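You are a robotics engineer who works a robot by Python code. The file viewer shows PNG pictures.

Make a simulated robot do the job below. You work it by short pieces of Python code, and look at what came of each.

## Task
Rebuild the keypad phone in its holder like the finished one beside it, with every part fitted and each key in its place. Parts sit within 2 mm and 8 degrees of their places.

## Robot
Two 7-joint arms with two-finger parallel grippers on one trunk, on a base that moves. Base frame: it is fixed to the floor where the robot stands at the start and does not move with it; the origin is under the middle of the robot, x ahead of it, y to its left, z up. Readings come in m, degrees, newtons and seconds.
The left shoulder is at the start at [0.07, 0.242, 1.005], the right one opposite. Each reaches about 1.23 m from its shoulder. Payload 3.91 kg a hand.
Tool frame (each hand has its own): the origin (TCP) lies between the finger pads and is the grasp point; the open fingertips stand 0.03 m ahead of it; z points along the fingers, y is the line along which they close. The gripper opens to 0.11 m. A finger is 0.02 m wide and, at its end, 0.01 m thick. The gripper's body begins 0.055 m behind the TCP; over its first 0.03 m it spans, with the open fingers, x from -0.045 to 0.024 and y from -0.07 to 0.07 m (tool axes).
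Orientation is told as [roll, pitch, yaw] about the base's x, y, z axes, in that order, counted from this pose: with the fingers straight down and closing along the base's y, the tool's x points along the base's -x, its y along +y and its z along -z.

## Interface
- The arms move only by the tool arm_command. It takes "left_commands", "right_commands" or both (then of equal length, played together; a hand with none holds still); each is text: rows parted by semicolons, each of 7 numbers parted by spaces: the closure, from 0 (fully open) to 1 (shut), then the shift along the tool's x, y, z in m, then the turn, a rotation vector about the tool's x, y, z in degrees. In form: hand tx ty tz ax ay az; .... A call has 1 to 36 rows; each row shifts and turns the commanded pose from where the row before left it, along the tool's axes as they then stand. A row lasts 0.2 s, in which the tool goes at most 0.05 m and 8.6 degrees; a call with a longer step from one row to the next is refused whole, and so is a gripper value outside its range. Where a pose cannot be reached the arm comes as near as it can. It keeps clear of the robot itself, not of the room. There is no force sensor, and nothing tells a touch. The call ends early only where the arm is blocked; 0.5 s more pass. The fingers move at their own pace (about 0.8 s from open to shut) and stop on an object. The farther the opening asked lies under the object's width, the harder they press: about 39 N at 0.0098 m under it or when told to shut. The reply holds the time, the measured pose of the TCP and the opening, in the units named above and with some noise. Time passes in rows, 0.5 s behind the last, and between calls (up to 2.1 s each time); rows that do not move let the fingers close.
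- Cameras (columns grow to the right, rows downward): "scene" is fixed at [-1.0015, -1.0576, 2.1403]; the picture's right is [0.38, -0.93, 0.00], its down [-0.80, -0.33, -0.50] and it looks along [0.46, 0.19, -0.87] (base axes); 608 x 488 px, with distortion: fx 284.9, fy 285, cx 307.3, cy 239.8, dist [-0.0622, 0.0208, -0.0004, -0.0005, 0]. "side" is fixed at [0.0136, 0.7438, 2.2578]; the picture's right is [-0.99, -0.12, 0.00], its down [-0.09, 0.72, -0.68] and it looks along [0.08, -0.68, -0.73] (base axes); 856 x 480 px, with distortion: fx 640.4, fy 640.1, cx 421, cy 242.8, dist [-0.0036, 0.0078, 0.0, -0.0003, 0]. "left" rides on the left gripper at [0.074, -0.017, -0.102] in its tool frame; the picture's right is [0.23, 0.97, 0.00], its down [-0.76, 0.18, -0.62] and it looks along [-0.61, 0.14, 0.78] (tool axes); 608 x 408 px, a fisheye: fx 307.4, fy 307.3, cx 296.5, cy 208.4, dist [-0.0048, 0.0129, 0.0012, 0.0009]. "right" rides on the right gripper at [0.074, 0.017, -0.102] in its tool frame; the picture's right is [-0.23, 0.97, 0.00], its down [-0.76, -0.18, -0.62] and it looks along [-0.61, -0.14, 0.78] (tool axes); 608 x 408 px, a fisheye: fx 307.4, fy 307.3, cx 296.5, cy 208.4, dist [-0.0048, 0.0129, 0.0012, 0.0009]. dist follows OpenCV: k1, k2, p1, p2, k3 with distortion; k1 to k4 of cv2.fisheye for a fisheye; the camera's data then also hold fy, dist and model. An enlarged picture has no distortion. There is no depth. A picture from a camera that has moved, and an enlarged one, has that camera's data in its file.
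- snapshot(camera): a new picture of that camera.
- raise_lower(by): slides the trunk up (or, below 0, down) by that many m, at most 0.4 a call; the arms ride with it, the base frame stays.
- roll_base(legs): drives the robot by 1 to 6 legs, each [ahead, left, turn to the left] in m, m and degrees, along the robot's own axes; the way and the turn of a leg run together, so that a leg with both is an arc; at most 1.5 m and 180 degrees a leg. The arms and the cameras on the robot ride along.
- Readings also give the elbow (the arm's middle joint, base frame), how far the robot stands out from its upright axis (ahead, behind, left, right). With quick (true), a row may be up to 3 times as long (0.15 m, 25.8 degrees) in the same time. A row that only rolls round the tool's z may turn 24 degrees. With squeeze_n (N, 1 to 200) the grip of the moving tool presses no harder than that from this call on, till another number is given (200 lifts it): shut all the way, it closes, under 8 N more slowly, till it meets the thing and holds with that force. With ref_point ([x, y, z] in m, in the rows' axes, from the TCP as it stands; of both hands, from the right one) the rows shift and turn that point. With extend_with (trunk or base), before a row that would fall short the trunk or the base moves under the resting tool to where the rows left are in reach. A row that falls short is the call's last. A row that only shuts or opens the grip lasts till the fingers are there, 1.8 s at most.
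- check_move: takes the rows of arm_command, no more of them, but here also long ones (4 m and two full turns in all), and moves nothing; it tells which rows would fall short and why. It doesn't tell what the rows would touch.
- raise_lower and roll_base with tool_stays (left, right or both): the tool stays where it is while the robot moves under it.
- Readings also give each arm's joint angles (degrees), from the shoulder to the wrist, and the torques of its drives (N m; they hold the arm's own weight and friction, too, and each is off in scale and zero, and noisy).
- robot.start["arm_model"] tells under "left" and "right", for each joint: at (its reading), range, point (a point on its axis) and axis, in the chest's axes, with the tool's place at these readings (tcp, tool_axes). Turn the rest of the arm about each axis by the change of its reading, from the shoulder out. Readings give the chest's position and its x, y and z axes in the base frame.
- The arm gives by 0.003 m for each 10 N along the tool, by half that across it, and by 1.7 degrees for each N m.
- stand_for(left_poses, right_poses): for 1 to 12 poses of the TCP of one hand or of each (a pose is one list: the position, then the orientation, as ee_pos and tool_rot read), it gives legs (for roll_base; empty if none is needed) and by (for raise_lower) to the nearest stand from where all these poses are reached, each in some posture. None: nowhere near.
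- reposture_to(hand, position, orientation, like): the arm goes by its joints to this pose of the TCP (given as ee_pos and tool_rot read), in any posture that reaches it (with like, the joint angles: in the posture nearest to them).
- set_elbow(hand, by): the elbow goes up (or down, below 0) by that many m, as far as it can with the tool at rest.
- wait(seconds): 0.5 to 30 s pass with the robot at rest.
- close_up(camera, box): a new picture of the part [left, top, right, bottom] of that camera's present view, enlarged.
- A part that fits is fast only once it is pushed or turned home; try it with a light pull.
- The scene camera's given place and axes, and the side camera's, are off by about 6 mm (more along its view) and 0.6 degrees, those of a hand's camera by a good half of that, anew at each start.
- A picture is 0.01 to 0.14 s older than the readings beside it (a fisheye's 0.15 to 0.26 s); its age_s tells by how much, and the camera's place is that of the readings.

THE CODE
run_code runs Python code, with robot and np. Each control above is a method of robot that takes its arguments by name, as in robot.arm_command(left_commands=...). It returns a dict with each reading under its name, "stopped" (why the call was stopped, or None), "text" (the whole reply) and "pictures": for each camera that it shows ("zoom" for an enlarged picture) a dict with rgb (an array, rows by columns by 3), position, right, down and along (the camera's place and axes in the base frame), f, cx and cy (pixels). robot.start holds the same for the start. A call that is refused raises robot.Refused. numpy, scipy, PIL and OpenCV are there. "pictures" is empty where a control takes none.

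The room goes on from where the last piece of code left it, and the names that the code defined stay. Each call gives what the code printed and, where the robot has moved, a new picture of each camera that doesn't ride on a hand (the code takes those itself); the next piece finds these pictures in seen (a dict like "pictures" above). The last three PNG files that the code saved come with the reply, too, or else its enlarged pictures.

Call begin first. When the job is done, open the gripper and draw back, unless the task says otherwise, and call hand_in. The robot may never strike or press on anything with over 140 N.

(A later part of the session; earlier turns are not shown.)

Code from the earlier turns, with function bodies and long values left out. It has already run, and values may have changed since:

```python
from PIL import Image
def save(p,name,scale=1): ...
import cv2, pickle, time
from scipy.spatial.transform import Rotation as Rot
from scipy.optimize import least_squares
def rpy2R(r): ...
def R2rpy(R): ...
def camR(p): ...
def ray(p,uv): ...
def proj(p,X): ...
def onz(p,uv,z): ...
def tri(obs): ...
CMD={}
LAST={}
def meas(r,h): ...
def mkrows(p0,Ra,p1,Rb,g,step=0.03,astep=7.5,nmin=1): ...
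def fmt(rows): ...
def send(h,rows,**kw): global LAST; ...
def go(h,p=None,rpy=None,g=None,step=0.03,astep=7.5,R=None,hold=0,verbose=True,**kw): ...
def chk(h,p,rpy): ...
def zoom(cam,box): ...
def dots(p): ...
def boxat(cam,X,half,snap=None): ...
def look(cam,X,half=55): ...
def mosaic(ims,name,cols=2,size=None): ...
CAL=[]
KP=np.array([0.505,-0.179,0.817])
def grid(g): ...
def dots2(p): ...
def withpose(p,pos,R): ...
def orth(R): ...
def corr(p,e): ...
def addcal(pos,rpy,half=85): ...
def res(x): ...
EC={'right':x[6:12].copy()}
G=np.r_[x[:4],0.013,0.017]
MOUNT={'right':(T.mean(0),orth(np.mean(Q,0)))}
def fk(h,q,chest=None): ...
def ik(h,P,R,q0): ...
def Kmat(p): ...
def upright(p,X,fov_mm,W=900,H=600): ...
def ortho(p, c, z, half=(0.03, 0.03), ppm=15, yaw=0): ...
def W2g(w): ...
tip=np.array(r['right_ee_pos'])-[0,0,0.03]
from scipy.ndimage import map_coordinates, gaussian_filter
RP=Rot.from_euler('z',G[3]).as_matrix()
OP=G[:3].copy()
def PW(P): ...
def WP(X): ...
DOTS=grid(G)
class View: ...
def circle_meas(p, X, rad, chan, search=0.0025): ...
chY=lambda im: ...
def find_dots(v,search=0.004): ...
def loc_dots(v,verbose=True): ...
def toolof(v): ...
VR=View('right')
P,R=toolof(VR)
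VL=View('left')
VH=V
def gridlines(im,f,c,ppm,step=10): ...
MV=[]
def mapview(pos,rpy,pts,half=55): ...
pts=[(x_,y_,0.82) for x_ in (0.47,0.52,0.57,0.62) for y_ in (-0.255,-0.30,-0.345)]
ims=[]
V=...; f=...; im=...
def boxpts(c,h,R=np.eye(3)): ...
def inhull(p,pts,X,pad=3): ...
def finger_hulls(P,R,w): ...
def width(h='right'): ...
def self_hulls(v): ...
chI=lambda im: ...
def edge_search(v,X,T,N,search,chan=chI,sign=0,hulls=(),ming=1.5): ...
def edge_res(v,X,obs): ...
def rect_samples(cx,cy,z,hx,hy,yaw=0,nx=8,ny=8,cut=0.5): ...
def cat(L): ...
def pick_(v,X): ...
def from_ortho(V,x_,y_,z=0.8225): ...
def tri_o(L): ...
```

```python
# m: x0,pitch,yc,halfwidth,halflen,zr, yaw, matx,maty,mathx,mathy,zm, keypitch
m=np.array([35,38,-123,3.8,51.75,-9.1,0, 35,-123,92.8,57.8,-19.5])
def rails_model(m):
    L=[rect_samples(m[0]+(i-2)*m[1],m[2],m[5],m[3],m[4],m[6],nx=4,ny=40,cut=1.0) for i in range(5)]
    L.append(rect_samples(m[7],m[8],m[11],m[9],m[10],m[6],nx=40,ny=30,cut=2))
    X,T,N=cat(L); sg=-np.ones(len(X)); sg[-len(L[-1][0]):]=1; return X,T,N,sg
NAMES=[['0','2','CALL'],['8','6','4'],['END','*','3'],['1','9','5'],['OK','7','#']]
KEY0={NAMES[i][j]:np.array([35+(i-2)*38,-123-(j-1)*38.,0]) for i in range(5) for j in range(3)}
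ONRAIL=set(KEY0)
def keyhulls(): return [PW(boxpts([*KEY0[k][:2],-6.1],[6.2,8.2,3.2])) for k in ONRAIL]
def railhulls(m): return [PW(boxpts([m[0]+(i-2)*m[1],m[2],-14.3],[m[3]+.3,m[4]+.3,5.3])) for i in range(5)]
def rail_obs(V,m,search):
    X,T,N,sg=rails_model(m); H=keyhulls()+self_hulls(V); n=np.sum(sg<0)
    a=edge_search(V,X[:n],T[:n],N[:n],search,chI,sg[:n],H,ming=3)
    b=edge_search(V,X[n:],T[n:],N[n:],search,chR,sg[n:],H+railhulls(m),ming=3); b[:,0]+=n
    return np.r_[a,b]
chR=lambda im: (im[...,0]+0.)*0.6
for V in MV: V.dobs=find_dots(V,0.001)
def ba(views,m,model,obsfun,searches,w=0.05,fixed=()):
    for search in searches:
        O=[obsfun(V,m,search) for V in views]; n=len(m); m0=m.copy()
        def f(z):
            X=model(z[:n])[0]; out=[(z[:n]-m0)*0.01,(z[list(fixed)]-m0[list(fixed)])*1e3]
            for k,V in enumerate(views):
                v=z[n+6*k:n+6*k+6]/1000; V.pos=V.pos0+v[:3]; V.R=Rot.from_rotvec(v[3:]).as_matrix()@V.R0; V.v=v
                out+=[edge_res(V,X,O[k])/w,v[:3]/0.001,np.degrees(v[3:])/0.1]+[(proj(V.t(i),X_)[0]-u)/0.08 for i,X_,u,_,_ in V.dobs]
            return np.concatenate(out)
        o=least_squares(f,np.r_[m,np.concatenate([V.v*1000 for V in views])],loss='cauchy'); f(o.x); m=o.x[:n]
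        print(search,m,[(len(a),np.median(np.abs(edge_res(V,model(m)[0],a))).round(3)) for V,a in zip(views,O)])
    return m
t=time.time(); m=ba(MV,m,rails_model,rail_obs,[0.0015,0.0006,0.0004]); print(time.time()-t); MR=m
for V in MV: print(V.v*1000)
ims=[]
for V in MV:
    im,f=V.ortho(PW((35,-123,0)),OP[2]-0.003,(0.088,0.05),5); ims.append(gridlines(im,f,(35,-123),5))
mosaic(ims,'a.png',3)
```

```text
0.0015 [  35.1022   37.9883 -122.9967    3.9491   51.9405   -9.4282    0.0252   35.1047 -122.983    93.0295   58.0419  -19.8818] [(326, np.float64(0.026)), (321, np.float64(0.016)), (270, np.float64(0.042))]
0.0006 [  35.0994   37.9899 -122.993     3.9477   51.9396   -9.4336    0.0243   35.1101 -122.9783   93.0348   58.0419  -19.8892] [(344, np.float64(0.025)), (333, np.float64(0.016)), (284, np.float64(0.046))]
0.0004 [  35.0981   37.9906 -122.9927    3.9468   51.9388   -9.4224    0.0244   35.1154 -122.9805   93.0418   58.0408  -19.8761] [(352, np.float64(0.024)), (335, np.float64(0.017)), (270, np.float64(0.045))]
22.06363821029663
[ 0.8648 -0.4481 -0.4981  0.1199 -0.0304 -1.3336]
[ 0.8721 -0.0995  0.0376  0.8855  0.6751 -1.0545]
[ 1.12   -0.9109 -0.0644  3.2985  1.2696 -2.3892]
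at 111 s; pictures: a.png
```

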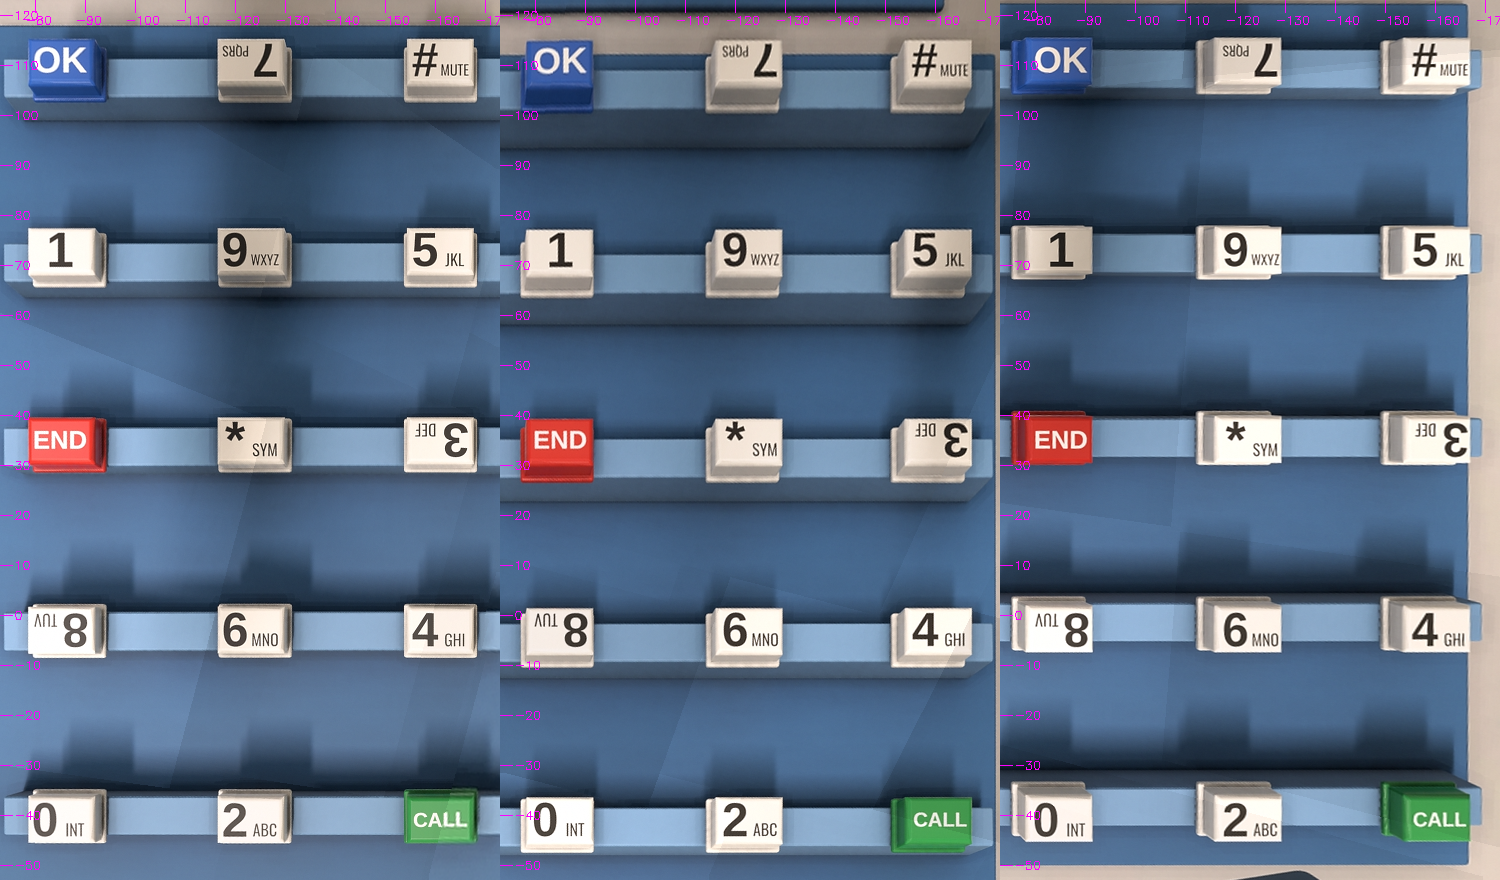

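```python
def calview(c):
    V=View.__new__(View); V.cam='right'; V.r=c['r']; p=dict(c['p']); p['rgb']=np.array(p['rgb']).astype(np.uint8); V.tiles=[p]
    q=corr(p,EC['right']); V.pos=q['position'].copy();V.R=camR(q);V.pos0=V.pos.copy();V.R0=V.R.copy(); loc_dots(V,False); V.dobs=find_dots(V,0.001); return V
CV=[calview(CAL[i]) for i in (0,1,3,4,7,8,10,12)]
VH.dobs=find_dots(VH,0.001)
chO=lambda im: (im[...,0]-im[...,2])*0.8
def seg(A,B,N,n):
    A=np.array(A,float);B=np.array(B,float); t=np.linspace(0,1,n)[:,None]; T=(B-A)/np.linalg.norm(B-A)
    return PW(A+t*(B-A)),np.tile(T@RP.T,(n,1)),np.tile(np.array(N,float)@RP.T,(n,1))
# clamps: xc, side halflen, side outer y, end outer halfx, end halfwidth, ztop, zbot, clamp width
def clamp_model(m):
    xc,hl,yo,xo,hw,zt,zb,w=m; L=[]
    for z in (zt,zb):
        for s in(-1,1):
            L.append(seg((xc-hl+1,s*yo,z),(xc+hl-1,s*yo,z),(0,s,0),30))
            for e in(-1,1): L.append(seg((xc+e*hl,s*(yo-0.8),z),(xc+e*hl,s*(yo-w+0.8),z),(e,0,0),5))
            L.append(seg((xc+s*xo,-hw+1,z),(xc+s*xo,hw-1,z),(s,0,0),15))
            for e in(-1,1): L.append(seg((xc+s*(xo-0.8),e*hw,z),(xc+s*(xo-w+0.8),e*hw,z),(0,e,0),5))
    return cat(L)
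EXTRA=[]
def chassis_hull(): return [PW(boxpts([28,0,-4.5],[69,28,5]))]+EXTRA
def clamp_obs(V,m,search,extra=()):
    X,T,N=clamp_model(m); n=len(X)//2
    facing=((V.pos-X)*N).sum(1)/np.linalg.norm(V.pos-X,axis=1)
    use=np.where(np.r_[facing[:n]<-0.0,facing[n:]>0.0])[0]
    # occlusion by the chassis: only points on its far side
    H=self_hulls(V)+list(extra); keep=[]
    cam=WP(V.pos); Pp=WP(X[use]); ok=np.ones(len(use),bool)
    for tt in np.linspace(0,16,17):
        d=cam-Pp; q=Pp+d/d[:,2:]*tt
        ok&=~((np.abs(q[:,0]-28)<69.5+COV)&(np.abs(q[:,1])<28.8+COV)&(q[:,2]<ZOCC))
    use=use[ok]
    o=edge_search(V,X[use],T[use],N[use],search,chO,-1,H,ming=5); o[:,0]=use[o[:,0].astype(int)]; return o
ZOCC=2.8;COV=0
mc=np.array([28,41,35.5,77,16.5,-6,-10,6.])
t=time.time(); mc=ba([VH]+CV,mc,clamp_model,clamp_obs,[0.0018,0.0006,0.0004],fixed=[7]); print(time.time()-t); MC=mc
def draw(p,X,col=(255,0,255),r=1):
    for u in proj(p,X): cv2.circle(p['rgb'],(int(round(u[0]*16)),int(round(u[1]*16))),r*16,col,-1,cv2.LINE_AA,4)
def drawpoly(p,X,col=(255,0,255),closed=True):
    cv2.polylines(p['rgb'],[np.round(proj(p,X)*16).astype(np.int32)],closed,col,1,cv2.LINE_AA,4)
q=upright(VL.t(0),PW((0,0,3)),90,1200,700); draw(q,clamp_model(MC)[0]); draw(q,DOTS,(0,255,255),2); draw(q,rails_model(MR)[0],(255,255,0)); save(q,'a.png')
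```

```text
0.0018 [27.9853 41.0026 35.3998 76.3538 16.445  -5.9749 -6.2409  6.    ] [(117, np.float64(0.008)), (96, np.float64(0.009)), (89, np.float64(0.009)), (81, np.float64(0.011)), (69, np.float64(0.007)), (83, np.float64(0.013)), (78, np.float64(0.01)), (72, np.float64(0.016)), (24, np.float64(0.006))]
0.0006 [27.9971 41.0243 35.4132 76.3676 16.4573 -5.9999 -6.1409  6.    ] [(117, np.float64(0.009)), (97, np.float64(0.014)), (83, np.float64(0.009)), (82, np.float64(0.01)), (73, np.float64(0.009)), (84, np.float64(0.016)), (79, np.float64(0.012)), (75, np.float64(0.01)), (55, np.float64(0.01))]
0.0004 [27.9898 41.0157 35.4077 76.3747 16.4548 -6.0103 -6.1691  6.    ] [(118, np.float64(0.01)), (98, np.float64(0.012)), (98, np.float64(0.014)), (83, np.float64(0.012)), (73, np.float64(0.009)), (85, np.float64(0.017)), (80, np.float64(0.013)), (76, np.float64(0.012)), (55, np.float64(0.011))]
35.87586498260498
at 111 s; pictures: a.png
```

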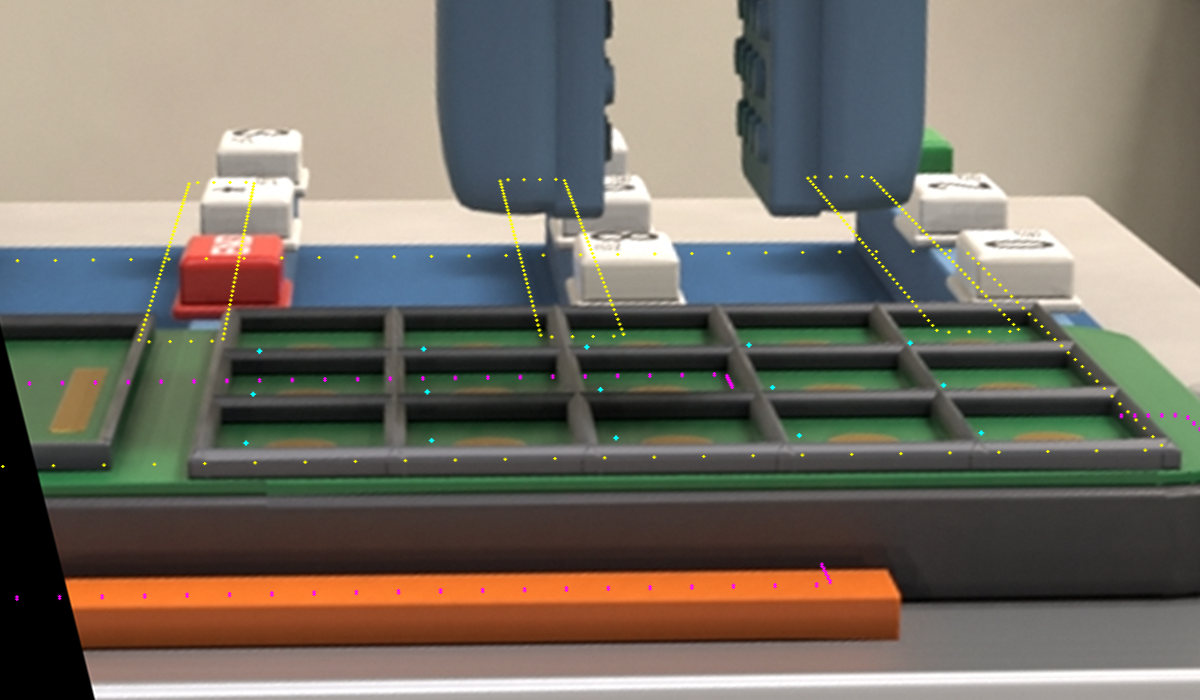

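```python
def pts_solve(V,q,pairs,sp=0.004,sa=0.5):
    # q: a virtual picture made from V at its present pose
    dirs=[V.R.T@ray(q,u)[0] for u,_ in pairs]; Xs=[PW(P_) for _,P_ in pairs]
    def rf():
        out=[]
        for d,X in zip(dirs,Xs):
            c=V.R.T@(X-V.pos); out+=list(np.cross(c,d)*1000/0.1)
        return np.array(out)
    o=V.solve(rf,sp,sa); print('res mm',np.linalg.norm(o.fun[:-6].reshape(-1,3),axis=1)*0.1,V.v[:3]*1000,np.degrees(V.v[3:]))
pts_solve(VL,q,[((900,599),(-13.02,35.41,-6.0)),((191,477),(33.1,26.1,-0.15)),((1180,467),(-33.1,26.1,-0.15)),((232,311),(32.5,-25.5,1.9)),((1035,305),(-32.5,-25.5,1.9)),((589,452),(6.5,25.5,1.9)),((718,308),(-6.5,-25.5,1.9)),((857,213),(35.1-76+3.95,-174.94,-9.42)),((188,322),(35.1+3.95,-71.06,-9.42))])
def fingerpoly(P,R,w,dz=0):
    return [np.array([[a*0.01,s*w/2,z_] for a,z_ in[(1,0.01),(1,0.03+dz),(-1,0.03+dz),(-1,0.01)]])@R.T+P for s in(-1,1)]
P,R=toolof(VR)
q=upright(VL.t(0),PW((0,0,3)),90,1200,700); draw(q,clamp_model(MC)[0]); draw(q,DOTS,(0,255,255),2); draw(q,rails_model(MR)[0],(255,255,0))
for F in fingerpoly(P,R,0.0096): drawpoly(q,F,(255,0,0),False)
save(q,'a.png')
p=VR.t(1); p['rgb']=p['rgb'].copy()
for F in fingerpoly(P,R,0.0096): drawpoly(p,F,(255,0,0),False)
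save(p,'b.png',1.5)
```

```text
res mm [0.575  0.1408 0.1861 0.0313 0.3307 0.7655 0.1828 2.5645 2.4368] [ 2.8602 -4.1971 -2.9609] [-0.5076  0.4178  0.3911]
at 111 s; pictures: a.png, b.png
```

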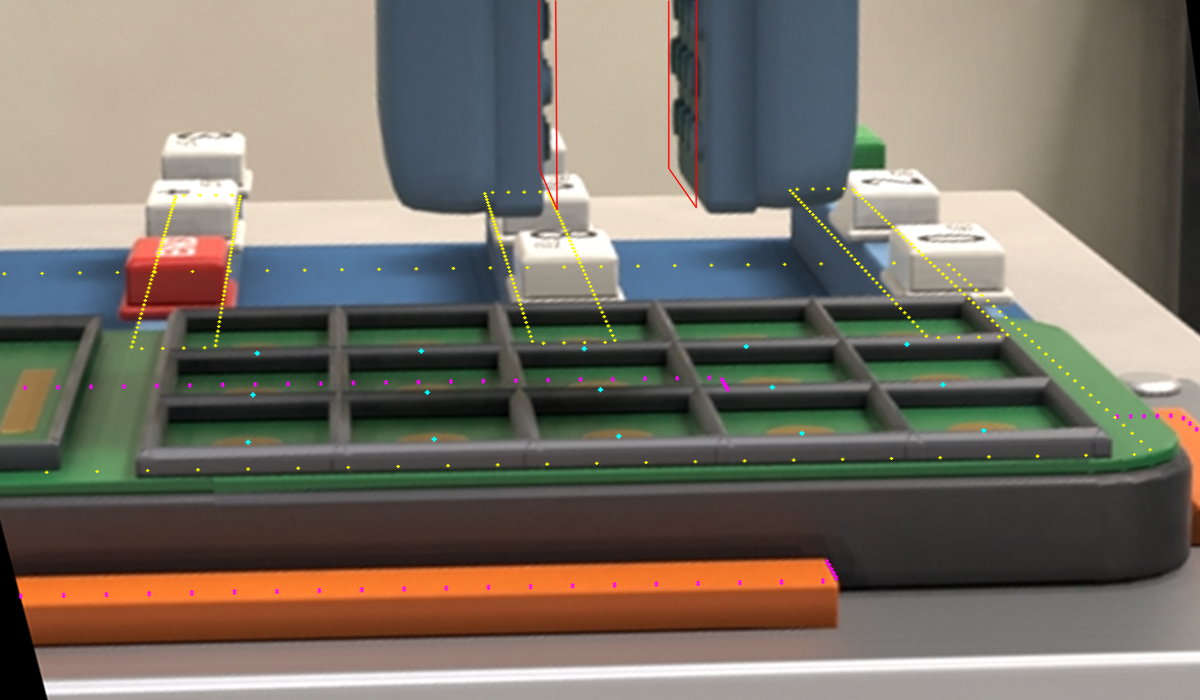

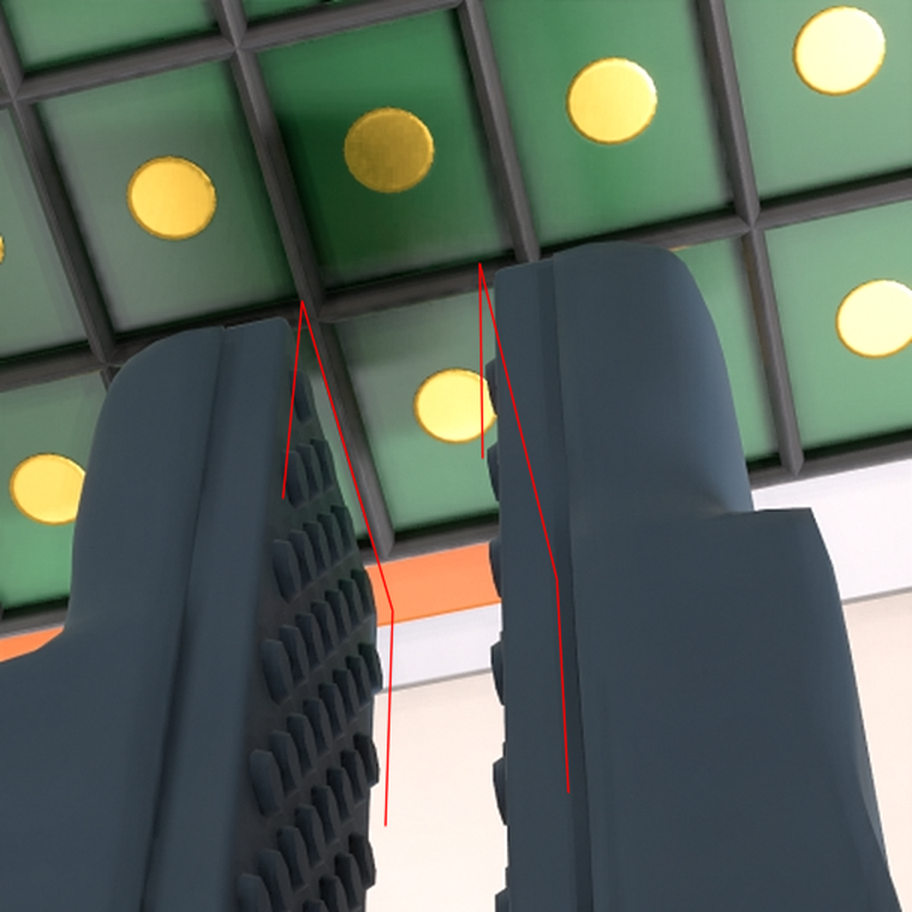

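```python
VL.pos=VL.pos0.copy();VL.R=VL.R0.copy()
q=upright(VL.t(0),PW((0,0,3)),90,1200,700)
pts_solve(VL,q,[((900,599),(-13.02,35.41,-6.0)),((191,477),(33.1,26.1,-0.15)),((1180,467),(-33.1,26.1,-0.15)),((232,311),(32.5,-25.5,1.9)),((1035,305),(-32.5,-25.5,1.9)),((589,452),(6.5,25.5,1.9)),((718,308),(-6.5,-25.5,1.9)),((188,322),(35.1+3.95,-71.06,-9.42))],0.004,1.0)
def left_model():
    L=[];S=[]
    def add(A,B,N,n,ch,sg): L.append(seg(A,B,N,n)); S.extend([(ch,sg)]*n)
    add((-55,-181.02,-19.88),(125,-181.02,-19.88),(0,-1,0),60,0,1)
    add((-57.93,-178,-19.88),(-57.93,-120,-19.88),(-1,0,0),10,0,1)
    add((-12,35.41,-6),(68,35.41,-6),(0,1,0),50,1,-1)
    for e in(-1,1): add((28+e*41.02,35.41,-6.5),(28+e*41.02,35.41,-8.5),(e,0,0),8,2,-1)
    for i in range(5):
        for s in(-1,1):
            for y0 in(-95,-133): add((35.1+(i-2)*37.99+s*3.95,y0,-9.42),(35.1+(i-2)*37.99+s*3.95,y0-18,-9.42),(s,0,0),6,1,-1)
    return (*cat(L),np.array(S))
def loc_left(V,searches=(0.001,0.0005),verbose=True,hulls=()):
    X,T,N,S=left_model(); H=keyhulls()+list(hulls)+[PW(boxpts([28,0,-3.5],[68.5,27.5,5.5]))]+EXTRA
    for search in searches:
        O=[]
        for c,ch in enumerate([chR,chI,chO]):
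            k=np.where(S[:,0]==c)[0]; near=WP(X[k])[:,1]>0
            for kk,HH in((k[near],[]),(k[~near],H)):
                if len(kk): o=edge_search(V,X[kk],T[kk],N[kk],search,ch,S[kk,1],HH,ming=2.5); o[:,0]=kk[o[:,0].astype(int)]; O.append(o)
        O=np.concatenate(O); o=V.solve(lambda: edge_res(V,X,O)/0.07,0.002,0.5,'cauchy')
    if verbose: print('left n',len(O),'med',np.median(np.abs(edge_res(V,X,O))).round(3),V.v[:3]*1000,np.degrees(V.v[3:]))
    return O
VL.pos0_=VL.pos0.copy();VL.R0_=VL.R0.copy()
VL.pos0=VL.pos.copy();VL.R0=VL.R.copy()
P,R=toolof(VR)
O=loc_left(VL,(0.0015,0.0007,0.0004),hulls=finger_hulls(P,R,0.0096))
q=upright(VL.t(0),PW((0,0,3)),90,1200,700); draw(q,left_model()[0][O[:,0].astype(int)]); draw(q,DOTS,(0,255,255),2)
for yy in(-25.5,-8.5,8.5,25.5): drawpoly(q,PW([(-32.5,yy,1.85),(32.5,yy,1.85)]),(255,255,0))
for F in fingerpoly(P,R,0.0096): drawpoly(q,F,(255,0,0),False)
save(q,'a.png'); print((VL.pos-VL.pos0_)*1000,np.degrees(Rot.from_matrix(VL.R@VL.R0_.T).as_rotvec()))
```

```text
res mm [0.0804 0.4451 0.5886 0.2359 0.1404 0.2836 0.1434 1.4882] [ 2.2595 -4.5059  1.462 ] [0.4066 0.2574 0.5093]
left n 63 med 0.005 [ 0.0458 -0.2246  0.4561] [ 0.1169 -0.0776 -0.0145]
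[ 2.3053 -4.7305  1.9181] [0.5232 0.1793 0.4953]
at 111 s; pictures: a.png
```

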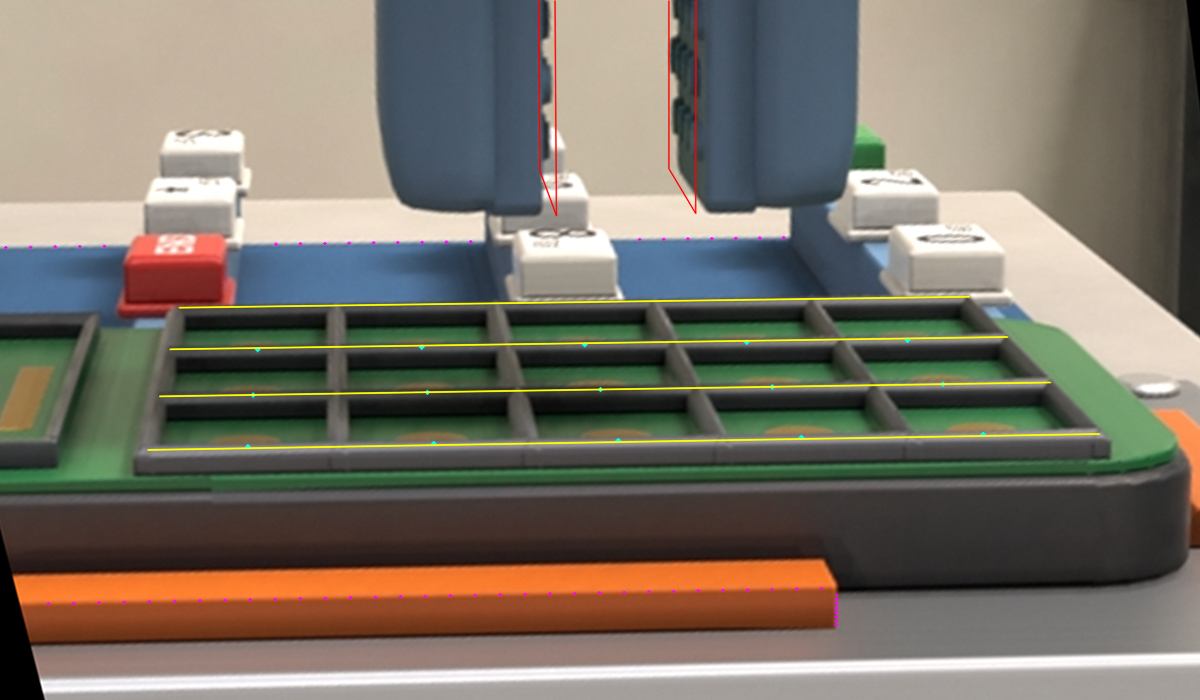

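```python
EC['left']=np.r_[VL.R0_.T@(VL.pos-VL.pos0_),Rot.from_matrix(VL.R0_.T@VL.R).as_rotvec()]
# key edges in the key's frame (mm, origin bottom centre); d=(hx,hy,h,fx,fy,ft)
def key_edges(d):
    hx,hy,h,fx,fy,ft=d; X=[];T=[];N=[];S=[]
    for lev,(ax,ay,z) in enumerate([(hx,hy,h),(fx,fy,ft),(fx,fy,0.15)]):
        for side,(nx,ny) in enumerate([(1,0),(-1,0),(0,1),(0,-1)]):
            for a in np.linspace(-1,1,9):
                X.append([nx*ax,a*(hy-1.5),z] if nx else [a*(hx-1.3),ny*ay,z]); T.append([abs(ny),abs(nx),0]); N.append([nx,ny,0]); S.append((lev,side))
    return np.array(X,float),np.array(T,float),np.array(N,float),np.array(S)
def keyX(d,k,Rk=None):
    X,T,N,S=key_edges(d); Rz=Rot.from_euler('z',k[3],degrees=True).as_matrix() if Rk is None else Rk
    return PW(X@Rz.T+k[:3]),T@Rz.T@RP.T,N@Rz.T@RP.T,S
def silhouette(V,X,T,N,S):
    use=[]
    for side in range(4):
        best=None
        for lev in range(3):
            k=np.where((S[:,0]==lev)&(S[:,1]==side))[0]; c=X[k].mean(0)
            dv=c-V.pos; t=T[k[0]]; dv=dv-t*(dv@t); up=np.cross(t,N[k[0]]); up*=np.sign(up[2])
            sc=np.arctan2(dv@N[k[0]],-dv@up)
            if best is None or sc>best[0]: best=(sc,k)
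        use+=list(best[1])
    return np.array(use)
chW=lambda im: np.log(im[...,0]+15)*60
chG=lambda im: (im[...,1]-im[...,2])/(im.sum(-1)+30)*400
chB=lambda im: (im[...,2]-im[...,1])/(im.sum(-1)+30)*500
chRd=lambda im: (im[...,0]-im[...,2])/(im.sum(-1)+30)*200
KCH=lambda n:{'CALL':chG,'OK':chB,'END':chRd}.get(n,chW)
def key_obs(V,name,k,search,hulls=None,ch=None,sides=(0,1,2,3)):
    X,T,N,S=keyX(KD,k); use=silhouette(V,X,T,N,S); use=use[np.isin(S[use,1],sides)]
    o=edge_search(V,X[use],T[use],N[use],search,ch or KCH(name),-1,self_hulls(V) if hulls is None else hulls,ming=3); o[:,0]=use[o[:,0].astype(int)]; return o
KD=np.array([4.8,6.8,5.9,5.55,7.55,0.8])
KPOS={n:np.r_[KEY0[n][0]+0.1,KEY0[n][1],-9.42,0] for n in KEY0}
names=list(KEY0)
for search in(0.0009,0.0004):
    O={(n,i):key_obs(V,n,KPOS[n],search) for n in names for i,V in enumerate(MV)}
    def f(z):
        out=[(z[5:6]-0.8)/0.05]
        for a,n in enumerate(names):
            X=keyX(z[:6],np.r_[z[6+3*a:8+3*a],-9.42,z[8+3*a]])[0]
            out+=[edge_res(V,X,O[n,i])/0.05 for i,V in enumerate(MV)]
        return np.concatenate(out)
    o=least_squares(f,np.r_[KD,np.concatenate([KPOS[n][[0,1,3]] for n in names])],loss='cauchy',max_nfev=15); KD=o.x[:6]
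    for a,n in enumerate(names): KPOS[n]=np.r_[o.x[6+3*a:8+3*a],-9.42,o.x[8+3*a]]
    print(KD,np.median(np.abs(o.fun))*0.05)
for n in names: print(n,KPOS[n],[len(O[n,i]) for i in range(3)])
```

```text
[4.7844 6.7767 5.4929 5.3396 7.3101 3.2082] 0.0540060929498391
[4.7738 6.6479 5.51   5.3095 7.3062 3.2192] 0.045932196513199554
0 [-40.9073 -84.861   -9.42    -0.0916] [36, 36, 36]
2 [ -40.8729 -123.0488   -9.42      0.0324] [36, 36, 36]
CALL [ -40.8691 -161.0228   -9.42      0.0032] [36, 36, 36]
8 [ -2.8215 -84.8321  -9.42    -0.1742] [36, 36, 36]
6 [  -2.8224 -123.0636   -9.42     -0.0804] [36, 36, 36]
4 [  -2.7971 -161.1214   -9.42     -0.0913] [36, 36, 28]
END [ 35.0997 -84.9029  -9.42     0.113 ] [36, 36, 36]
* [  35.1128 -123.0352   -9.42     -0.0547] [36, 36, 36]
3 [  35.1206 -161.1237   -9.42      0.014 ] [36, 36, 28]
1 [ 73.1291 -84.8331  -9.42    -0.0013] [36, 36, 36]
9 [  73.1262 -123.0249   -9.42     -0.0854] [36, 36, 35]
5 [  73.1337 -161.1117   -9.42     -0.1072] [36, 36, 31]
OK [111.1375 -84.9782  -9.42    -0.1543] [36, 36, 36]
7 [ 111.1287 -123.0337   -9.42     -0.0055] [36, 36, 36]
# [ 111.1205 -161.0877   -9.42     -0.034 ] [36, 36, 30]
at 111 s; pictures: none, as the robot has not moved
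```

```python
KD=np.array([4.8,6.8,5.7,5.5,7.5,0.8])
FREE=set(range(15))
M2=None
def locate(V,searches=(0.002,0.0006,0.0004),verbose=True,extra=(),usedots=True):
    for search in searches:
        parts=[]
        if usedots: V.dobs=[a for a in find_dots(V,max(search,0.0008)) if a[4] in FREE]
        else: V.dobs=[]
        o=rail_obs(V,MR,search)
        if len(o): parts.append((rails_model(MR)[0],o))
        o=clamp_obs(V,MC,search,extra)
        if len(o): parts.append((clamp_model(MC)[0],o))
        if M2 is not None:
            o=mat2_obs(V,M2,search)
            if len(o): parts.append((mat2_model(M2)[0],o))
        w=0.05 if search<0.001 else 0.2
        def rf(): return np.concatenate([edge_res(V,X,o)/w for X,o in parts]+[(proj(V.t(i),X_)[0]-u)/(0.12*w/0.05) for i,X_,u,_,_ in V.dobs])
        o=V.solve(rf,0.001,0.1,'cauchy')
    cov=np.linalg.inv(o.jac.T@o.jac); P,R=toolof(V); tip=P+R@[0,0,0.03]; a=tip-V.pos
    J=np.c_[np.eye(3),-np.array([[0,-a[2],a[1]],[a[2],0,-a[0]],[-a[1],a[0],0]])]; V.sd=np.sqrt(np.diag(J@cov@J.T))*1000
    V.tip=WP(tip); V.Rt=R; V.P=P; V.med=np.median(np.abs(o.fun[:-6]))*w
    if verbose: print('loc dots',len(V.dobs),'edges',[len(b) for a,b in parts],'med %.3f'%V.med,'shift',np.round(V.v[:3]*1000,2),np.round(np.degrees(V.v[3:]),2),'tip',np.round(V.tip,2),'sd',np.round(V.sd,2),'rpy',np.round(R2rpy(RP.T@R),2))
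    return V
MV2=[]
def mapview2(pos,rpy,half=55):
    c=chk('right',pos,rpy)
    if 'every row' not in c: print(c); return
    go('right',pos,rpy,g=0,astep=8); V=View('right',0.6)
    for P_ in [(165,20,-10),(165,-25,-10),(165,-70,-10),(165,-115,-10),(165,-160,-10),(225,20,-10),(225,-25,-10),(225,-70,-10),(225,-115,-10),(100,-80,-10),(100,-160,-10),(80,-10,0)]: V.add(PW(P_),half)
    V.add(PW((160,-70,-10)),190)
    locate(V); MV2.append(V); return V
mapview2([0.69,-0.215,0.94],[0,0,-80])
mapview2([0.655,-0.23,0.94],[0,0,0])
mapview2([0.68,-0.25,0.94],[0,0,90])
for k,V in enumerate(MV2):
    im,f=V.ortho(PW((200,-60,0)),OP[2]-0.008,(0.08,0.125),5); Image.fromarray(gridlines(im,f,(200,-60),5)).save('abc'[k]+'.png')
```

```text
right t=112.2 err mm [-0.7  1.3  0.9] pos [ 0.6893 -0.2137  0.9409] rot [-0.1, 0.1, -79.9] w 0.1097
loc dots 5 edges [191, 96] med 0.063 shift [-0.88  1.22  0.34] [ 0.06 -0.03 -0.03] tip [183.71 -39.28  90.5 ] sd [0.03 0.05 0.06] rpy [ -0.1    0.2  -81.66]
right t=115.3 err mm [-0.1 -0.2  1.4] pos [ 0.6549 -0.2302  0.9414] rot [0.1, -0.1, 0.0] w 0.1097
loc dots 0 edges [170, 36] med 0.021 shift [0.5  0.23 0.  ] [ 0.09 -0.14 -0.02] tip [147.75 -54.01  90.36] sd [0.05 0.05 0.06] rpy [ 0.19 -0.18 -2.01]
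right t=118.7 err mm [0.6 0.5 1.4] pos [ 0.6806 -0.2495  0.9414] rot [0.1, 0.1, 90.1] w 0.1097
loc dots 1 edges [172, 64] med 0.054 shift [ 0.58  0.34 -1.18] [ 0.16  0.14 -0.02] tip [172.25 -75.62  90.14] sd [0.03 0.06 0.08] rpy [ 0.34 -0.03 88.05]
at 119 s; pictures: scene, side, a.png, b.png, c.png
```

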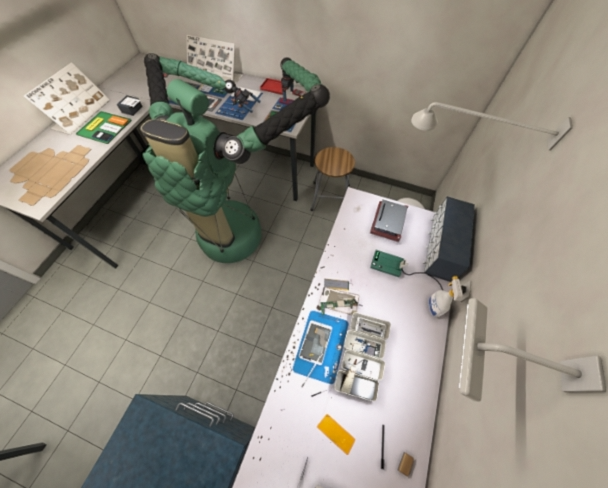

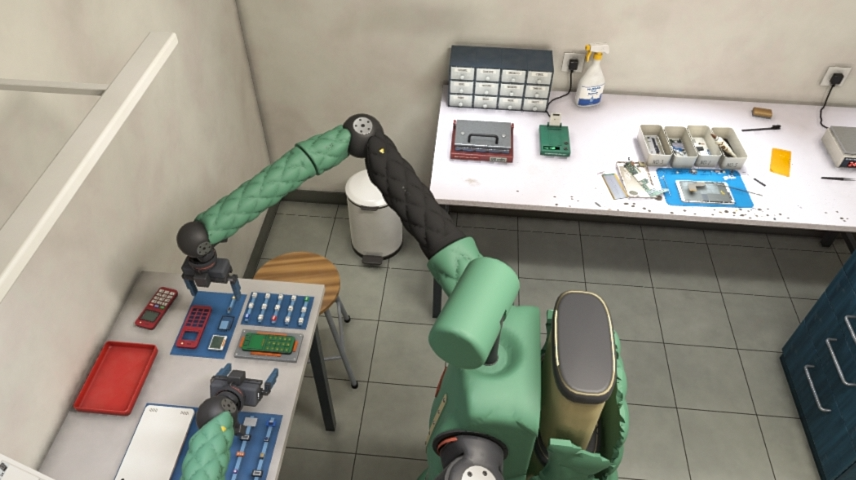

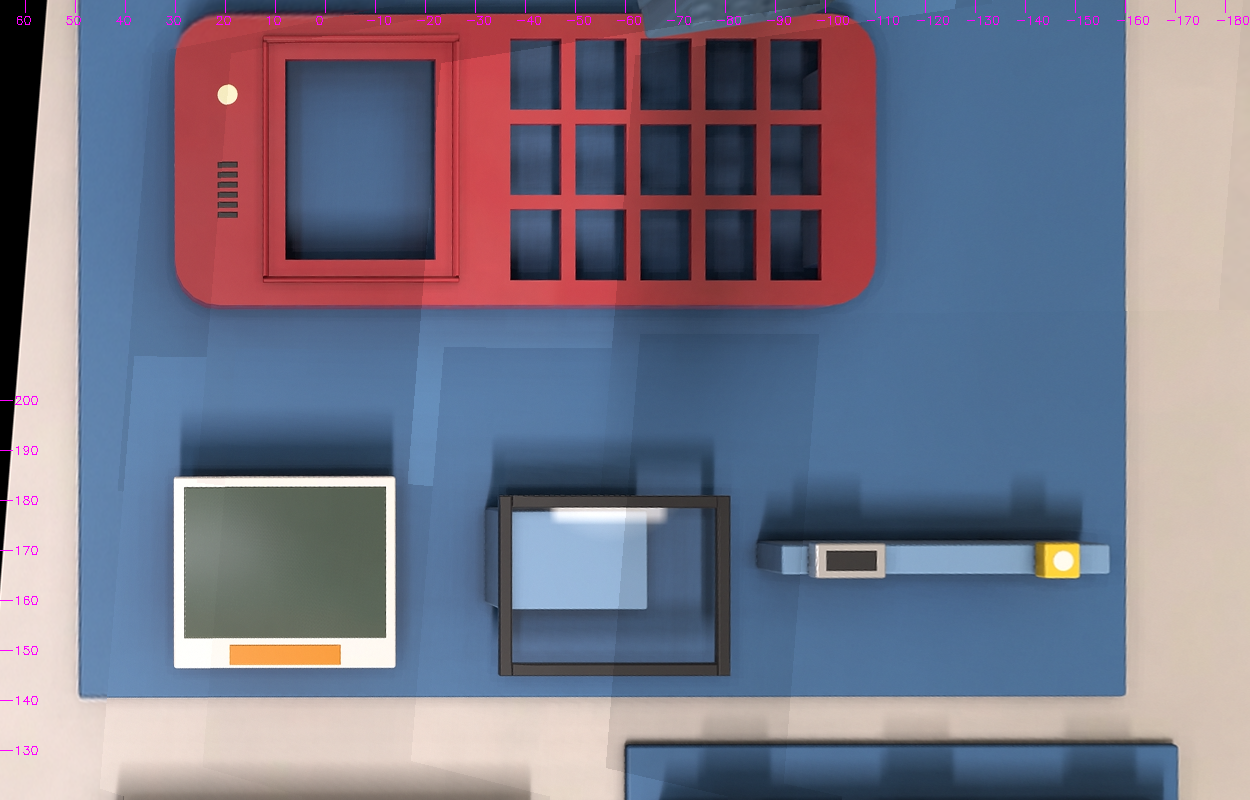

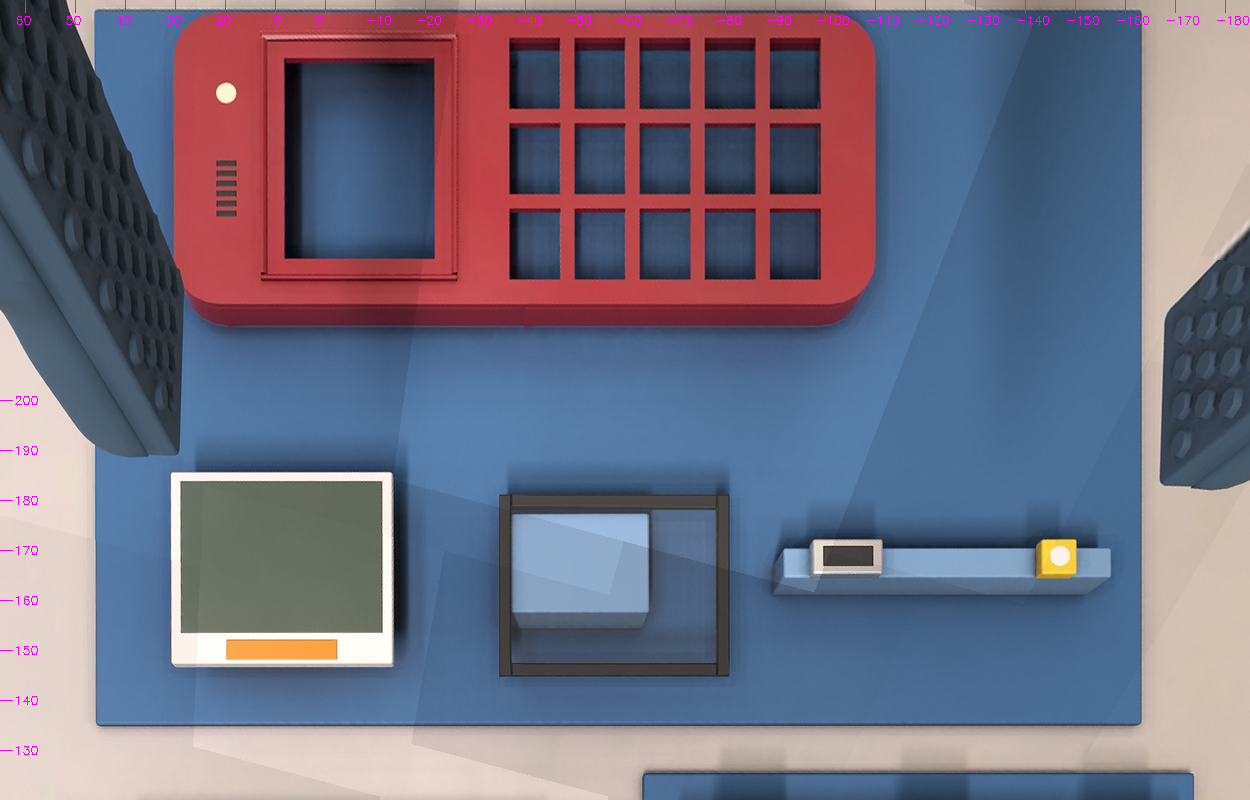

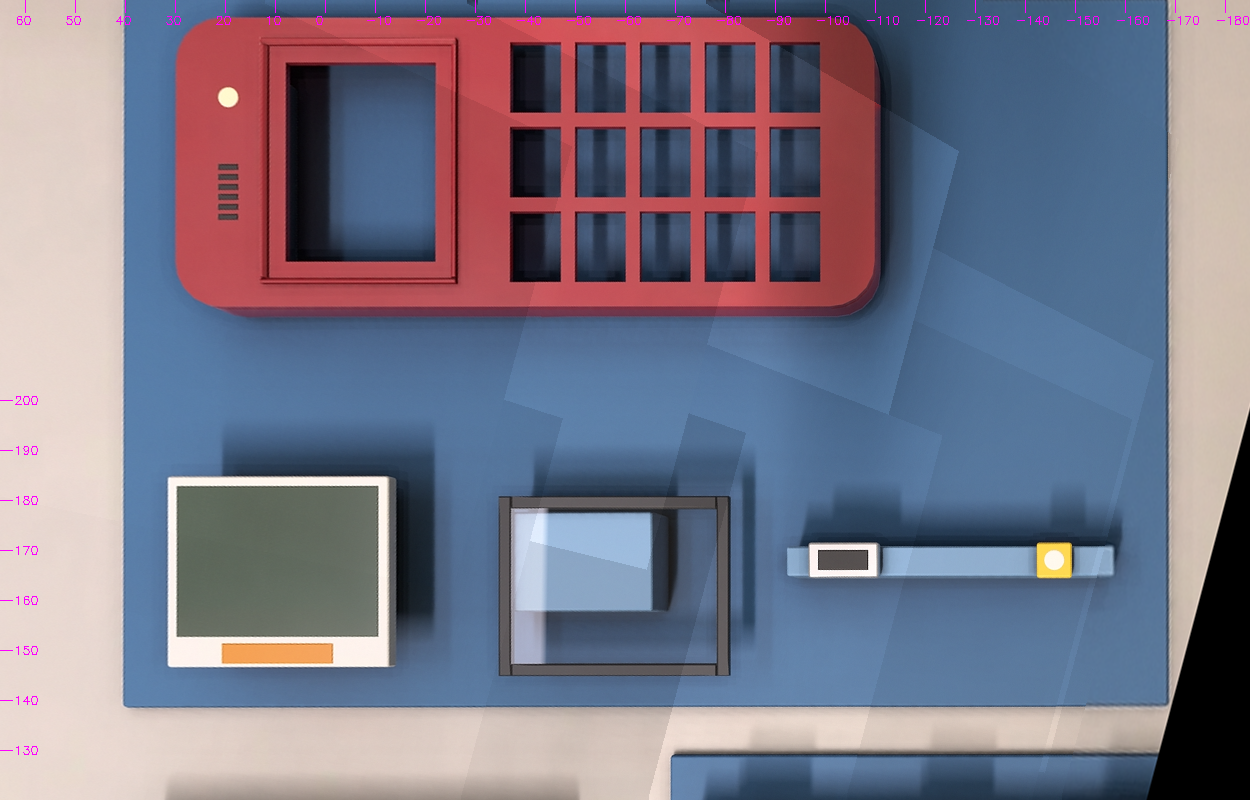

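```python
def mat2_model(m):
    X,T,N=cat([rect_samples(m[0],m[1],m[4],m[2],m[3],m[5],nx=40,ny=50,cut=2),rect_samples(m[6],m[7],m[10],m[8],m[9],m[5],nx=3,ny=24,cut=0.8)])
    sg=np.ones(len(X)); sg[180:]=-1; return X,T,N,sg
P2H={'lcd':([165.7,9,-8],[20,23,2.5]),'lens':([163,-58,-9],[19,24,2]),'spk':([168,-104,-8],[4.5,8,2.5]),'led':([168,-146,-8],[4.5,4.5,2.5]),'cover':([248,-40,-13],[30,71,7])}
ONMAT=set(P2H)
def mat2_obs(V,m,search):
    X,T,N,sg=mat2_model(m); H=[PW(boxpts(*P2H[k])) for k in ONMAT]+self_hulls(V)+keyhulls()+railhulls(MR)+[PW(boxpts([28,0,-9],[82,42,11]))]
    a=edge_search(V,X[:180],T[:180],N[:180],search,chR,1,H,ming=3); b=edge_search(V,X[180:],T[180:],N[180:],search,chI,-1,H,ming=3); b[:,0]+=180
    return np.r_[a,b]
# joint fit of views with both mats
def both_model(z):
    a=mat2_model(z); b=rails_model(MR); c=clamp_model(MC)
    return (np.r_[a[0],b[0],c[0]],)
def both_obs(V,z,search):
    a=mat2_obs(V,z,search); b=rail_obs(V,MR,min(search,0.0006)); c=clamp_obs(V,MC,min(search,0.0006))
    n1=len(mat2_model(z)[0]); b[:,0]+=n1; c[:,0]+=n1+len(rails_model(MR)[0]); return np.r_[a,b,c]
m2=np.array([214.,-60,76,110,-19.88,0,168,-125,3,33,-9.42])
m2=ba(MV2,m2,both_model,both_obs,[0.004,0.001,0.0005,0.0004],fixed=[4,10]); M2=m2
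for V in MV2: print(V.v*1000)
```

```text
0.004 [ 212.9439  -59.8643   74.9544  110.0906  -19.88      0.0348  168.0752 -124.8817    2.9524   32.9059   -9.42  ] [(450, np.float64(0.047)), (331, np.float64(0.022)), (427, np.float64(0.034))]
0.001 [ 212.9568  -59.8618   74.9656  110.0885  -19.8801    0.0376  168.0753 -124.8785    2.9535   32.9056   -9.42  ] [(454, np.float64(0.048)), (338, np.float64(0.024)), (440, np.float64(0.034))]
0.0005 [ 212.9542  -59.8586   74.9639  110.0904  -19.8801    0.0364  168.0718 -124.8786    2.947    32.9051   -9.4199] [(458, np.float64(0.049)), (342, np.float64(0.023)), (442, np.float64(0.035))]
0.0004 [ 212.9415  -59.8671   74.9572  110.0802  -19.8802    0.0353  168.0633 -124.878     2.9498   32.9034   -9.4199] [(473, np.float64(0.053)), (343, np.float64(0.023)), (435, np.float64(0.034))]
[-0.7119  1.1493  0.1145  1.2464  0.549  -0.5457]
[ 0.6988  0.1078  0.0794  2.166  -1.6457 -0.4383]
[ 0.2868  0.5547 -0.7737  1.4167  1.0429 -0.7644]
at 119 s; pictures: none, as the robot has not moved
```

```python
def fit_rects(views,rects,z0,chan,sign,searches=(0.0015,0.0005),far=False,fixz=False,fixsize=False,hulls=(),n=10,verbose=True,name='',ming=2.5,sides=None):
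    """rects: list of (dx,dy,hx,hy) about the centre; z0=(cx,cy,z,yaw); fits centre, z, yaw, size growth"""
    def model(z):
        Rz=Rot.from_euler('z',z[3],degrees=True).as_matrix()[:2,:2]
        return cat([rect_samples(*(z[:2]+Rz@np.array(r[:2])),z[2],r[2]+z[4],r[3]+z[5],z[3],n,n,cut=min(r[2],r[3])*0.3) for r in rects])
    z=np.r_[z0,0,0]; zi=z.copy()
    for search in searches:
        X,T,N=model(z); O=[]
        for V in views:
            use=np.arange(len(X)); fc=((V.pos-X)*N).sum(1)
            if far==1: use=use[fc<0]
            if far==-1: use=use[fc>0]
            o=edge_search(V,X[use],T[use],N[use],search,chan,sign,self_hulls(V)+list(hulls),ming=ming); o[:,0]=use[o[:,0].astype(int)]; O.append(o)
        wz=np.array([.1,.1,1e3 if fixz else .1,.1,1e3 if fixsize else .5,1e3 if fixsize else .5])
        def f(z): X=model(z)[0]; return np.concatenate([edge_res(V,X,o)/0.05 for V,o in zip(views,O)]+[(z-zi)*wz])
        o=least_squares(f,z,loss='cauchy'); z=o.x
    if verbose: print(name,'c',np.round(z[:3],2),'yaw %.2f'%z[3],'half',np.round(np.array(rects[0][2:])+z[4:],2),'n',[len(a) for a in O],'med %.3f'%(np.median(np.abs(o.fun[:-6]))*0.05))
    return z
chRed=lambda im:(im[...,0]-im[...,2])/(im.sum(-1)+30)*200
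fit_rects(MV2,[(0,0,15,20)],(167.7,8.5,-6.4,0),chI,1,name='lcd screen')
fit_rects(MV2,[(0,0,19,22)],(165.7,8.5,-6.4,0),chW,-1,far=1,name='lcd outer')
fit_rects(MV2,[(0,0,18,23)],(163,-58,-8.1,0),chI,1,far=1,name='lens outer')
fit_rects(MV2,[(0,0,15.5,20.5)],(163,-58,-8.1,0),chI,-1,name='lens inner')
fit_rects(MV2,[(0,0,2,5)],(168,-104.5,-6.4,0),chI,1,searches=(0.001,0.0005),name='spk inner')
fit_rects(MV2,[(0,0,3.5,7)],(168,-104.5,-6.4,0),chW,-1,far=1,searches=(0.001,0.0005),name='spk outer')
fit_rects(MV2,[(0,0,3.5,3.5)],(168,-146.8,-6.4,0),chO,-1,far=1,searches=(0.001,0.0005),name='led outer')
HOLES=[((j-1)*17,(i-2)*13,7.1,5.1) for i in range(5) for j in range(3)]
fit_rects(MV2,HOLES,(248,-68,-8,0),chI,1,n=4,name='cover holes')
fit_rects(MV2,[(0,0,29,70)],(248,-40,-8,0),chRed,-1,far=1,name='cover outer')
fit_rects(MV2,[(0,0,20,15)],(248,-7,-8,0),chI,1,name='cover window')
chGr=lambda im:(im[...,1]-im[...,0])/(im.sum(-1)+30)*400
VV=[VH]+CV+MV2+MV
fit_rects(VV,[(0,0,19.3,22.3)],(59.2,0,-0.15,0),chGr,-1,far=1,fixz=True,name='lcd pocket floor')
fit_rects(VV,[(0,0,3.8,7.3)],(88,6,-0.15,0),chGr,-1,far=1,fixz=True,searches=(0.001,0.0005),name='spk pocket floor')
fit_rects(VV,[(0,0,3.8,3.8)],(88,-13,-0.15,0),chGr,-1,far=1,fixz=True,searches=(0.001,0.0005),name='led pocket floor')
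fit_rects(VV,[(b,a,5.9,7.9) for a,b,_,_ in HOLES],(0,0,-0.15,0),chGr,-1,far=1,fixz=True,n=3,searches=(0.0005,),name='key pocket floor')
im,f=VH.ortho(PW((75,0,0)),OP[2],(0.024,0.03),20); Image.fromarray(gridlines(im,f,(75,0),20,5)).save('a.png')
```

```text
lcd screen c [167.8    8.33  -6.04] yaw 0.05 half [14.96 20.  ] n [40, 40, 40] med 0.031
lcd outer c [165.77   8.38  -6.46] yaw 0.07 half [19.   22.04] n [20, 20, 30] med 0.013
lens outer c [163.28 -57.73  -7.75] yaw 0.00 half [18.38 23.06] n [20, 19, 26] med 0.012
lens inner c [163.   -57.56  -8.06] yaw -0.03 half [15.49 20.32] n [39, 40, 32] med 0.049
spk inner c [ 168.08 -103.92   -6.04] yaw 0.05 half [1.98 4.98] n [40, 40, 40] med 0.018
spk outer c [ 168.09 -103.97   -6.48] yaw 0.06 half [3.5  6.82] n [20, 20, 20] med 0.018
led outer c [ 168.08 -145.85   -6.39] yaw 0.21 half [3.44 3.48] n [20, 20, 30] med 0.006
cover holes c [247.98 -67.93  -7.94] yaw -0.01 half [7.05 5.07] n [227, 240, 232] med 0.037
cover outer c [248.26 -39.86  -8.47] yaw 0.02 half [29.01 70.31] n [16, 27, 20] med 0.030
cover window c [248.07  -6.88  -8.07] yaw 0.01 half [20.03 14.94] n [40, 40, 38] med 0.030
lcd pocket floor c [58.99  0.15 -0.15] yaw -0.02 half [19.68 22.81] n [20, 9, 13, 4, 1, 9, 6, 10, 10, 20, 12, 2, 20, 7, 26] med 0.151
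spk pocket floor c [87.38  6.06 -0.15] yaw 0.30 half [4.26 7.69] n [20, 0, 0, 0, 0, 0, 0, 0, 0, 20, 20, 3, 20, 8, 13] med 0.123
led pocket floor c [ 87.41 -13.09  -0.15] yaw 0.13 half [4.28 4.07] n [20, 0, 0, 0, 0, 0, 0, 0, 0, 20, 20, 0, 20, 20, 20] med 0.091
key pocket floor c [0.08 0.05 0.68] yaw 0.01 half [5.81 7.85] n [99, 105, 105, 90, 99, 99, 99, 85, 70, 57, 0, 24, 91, 72, 105] med 0.054
at 119 s; pictures: a.png
```

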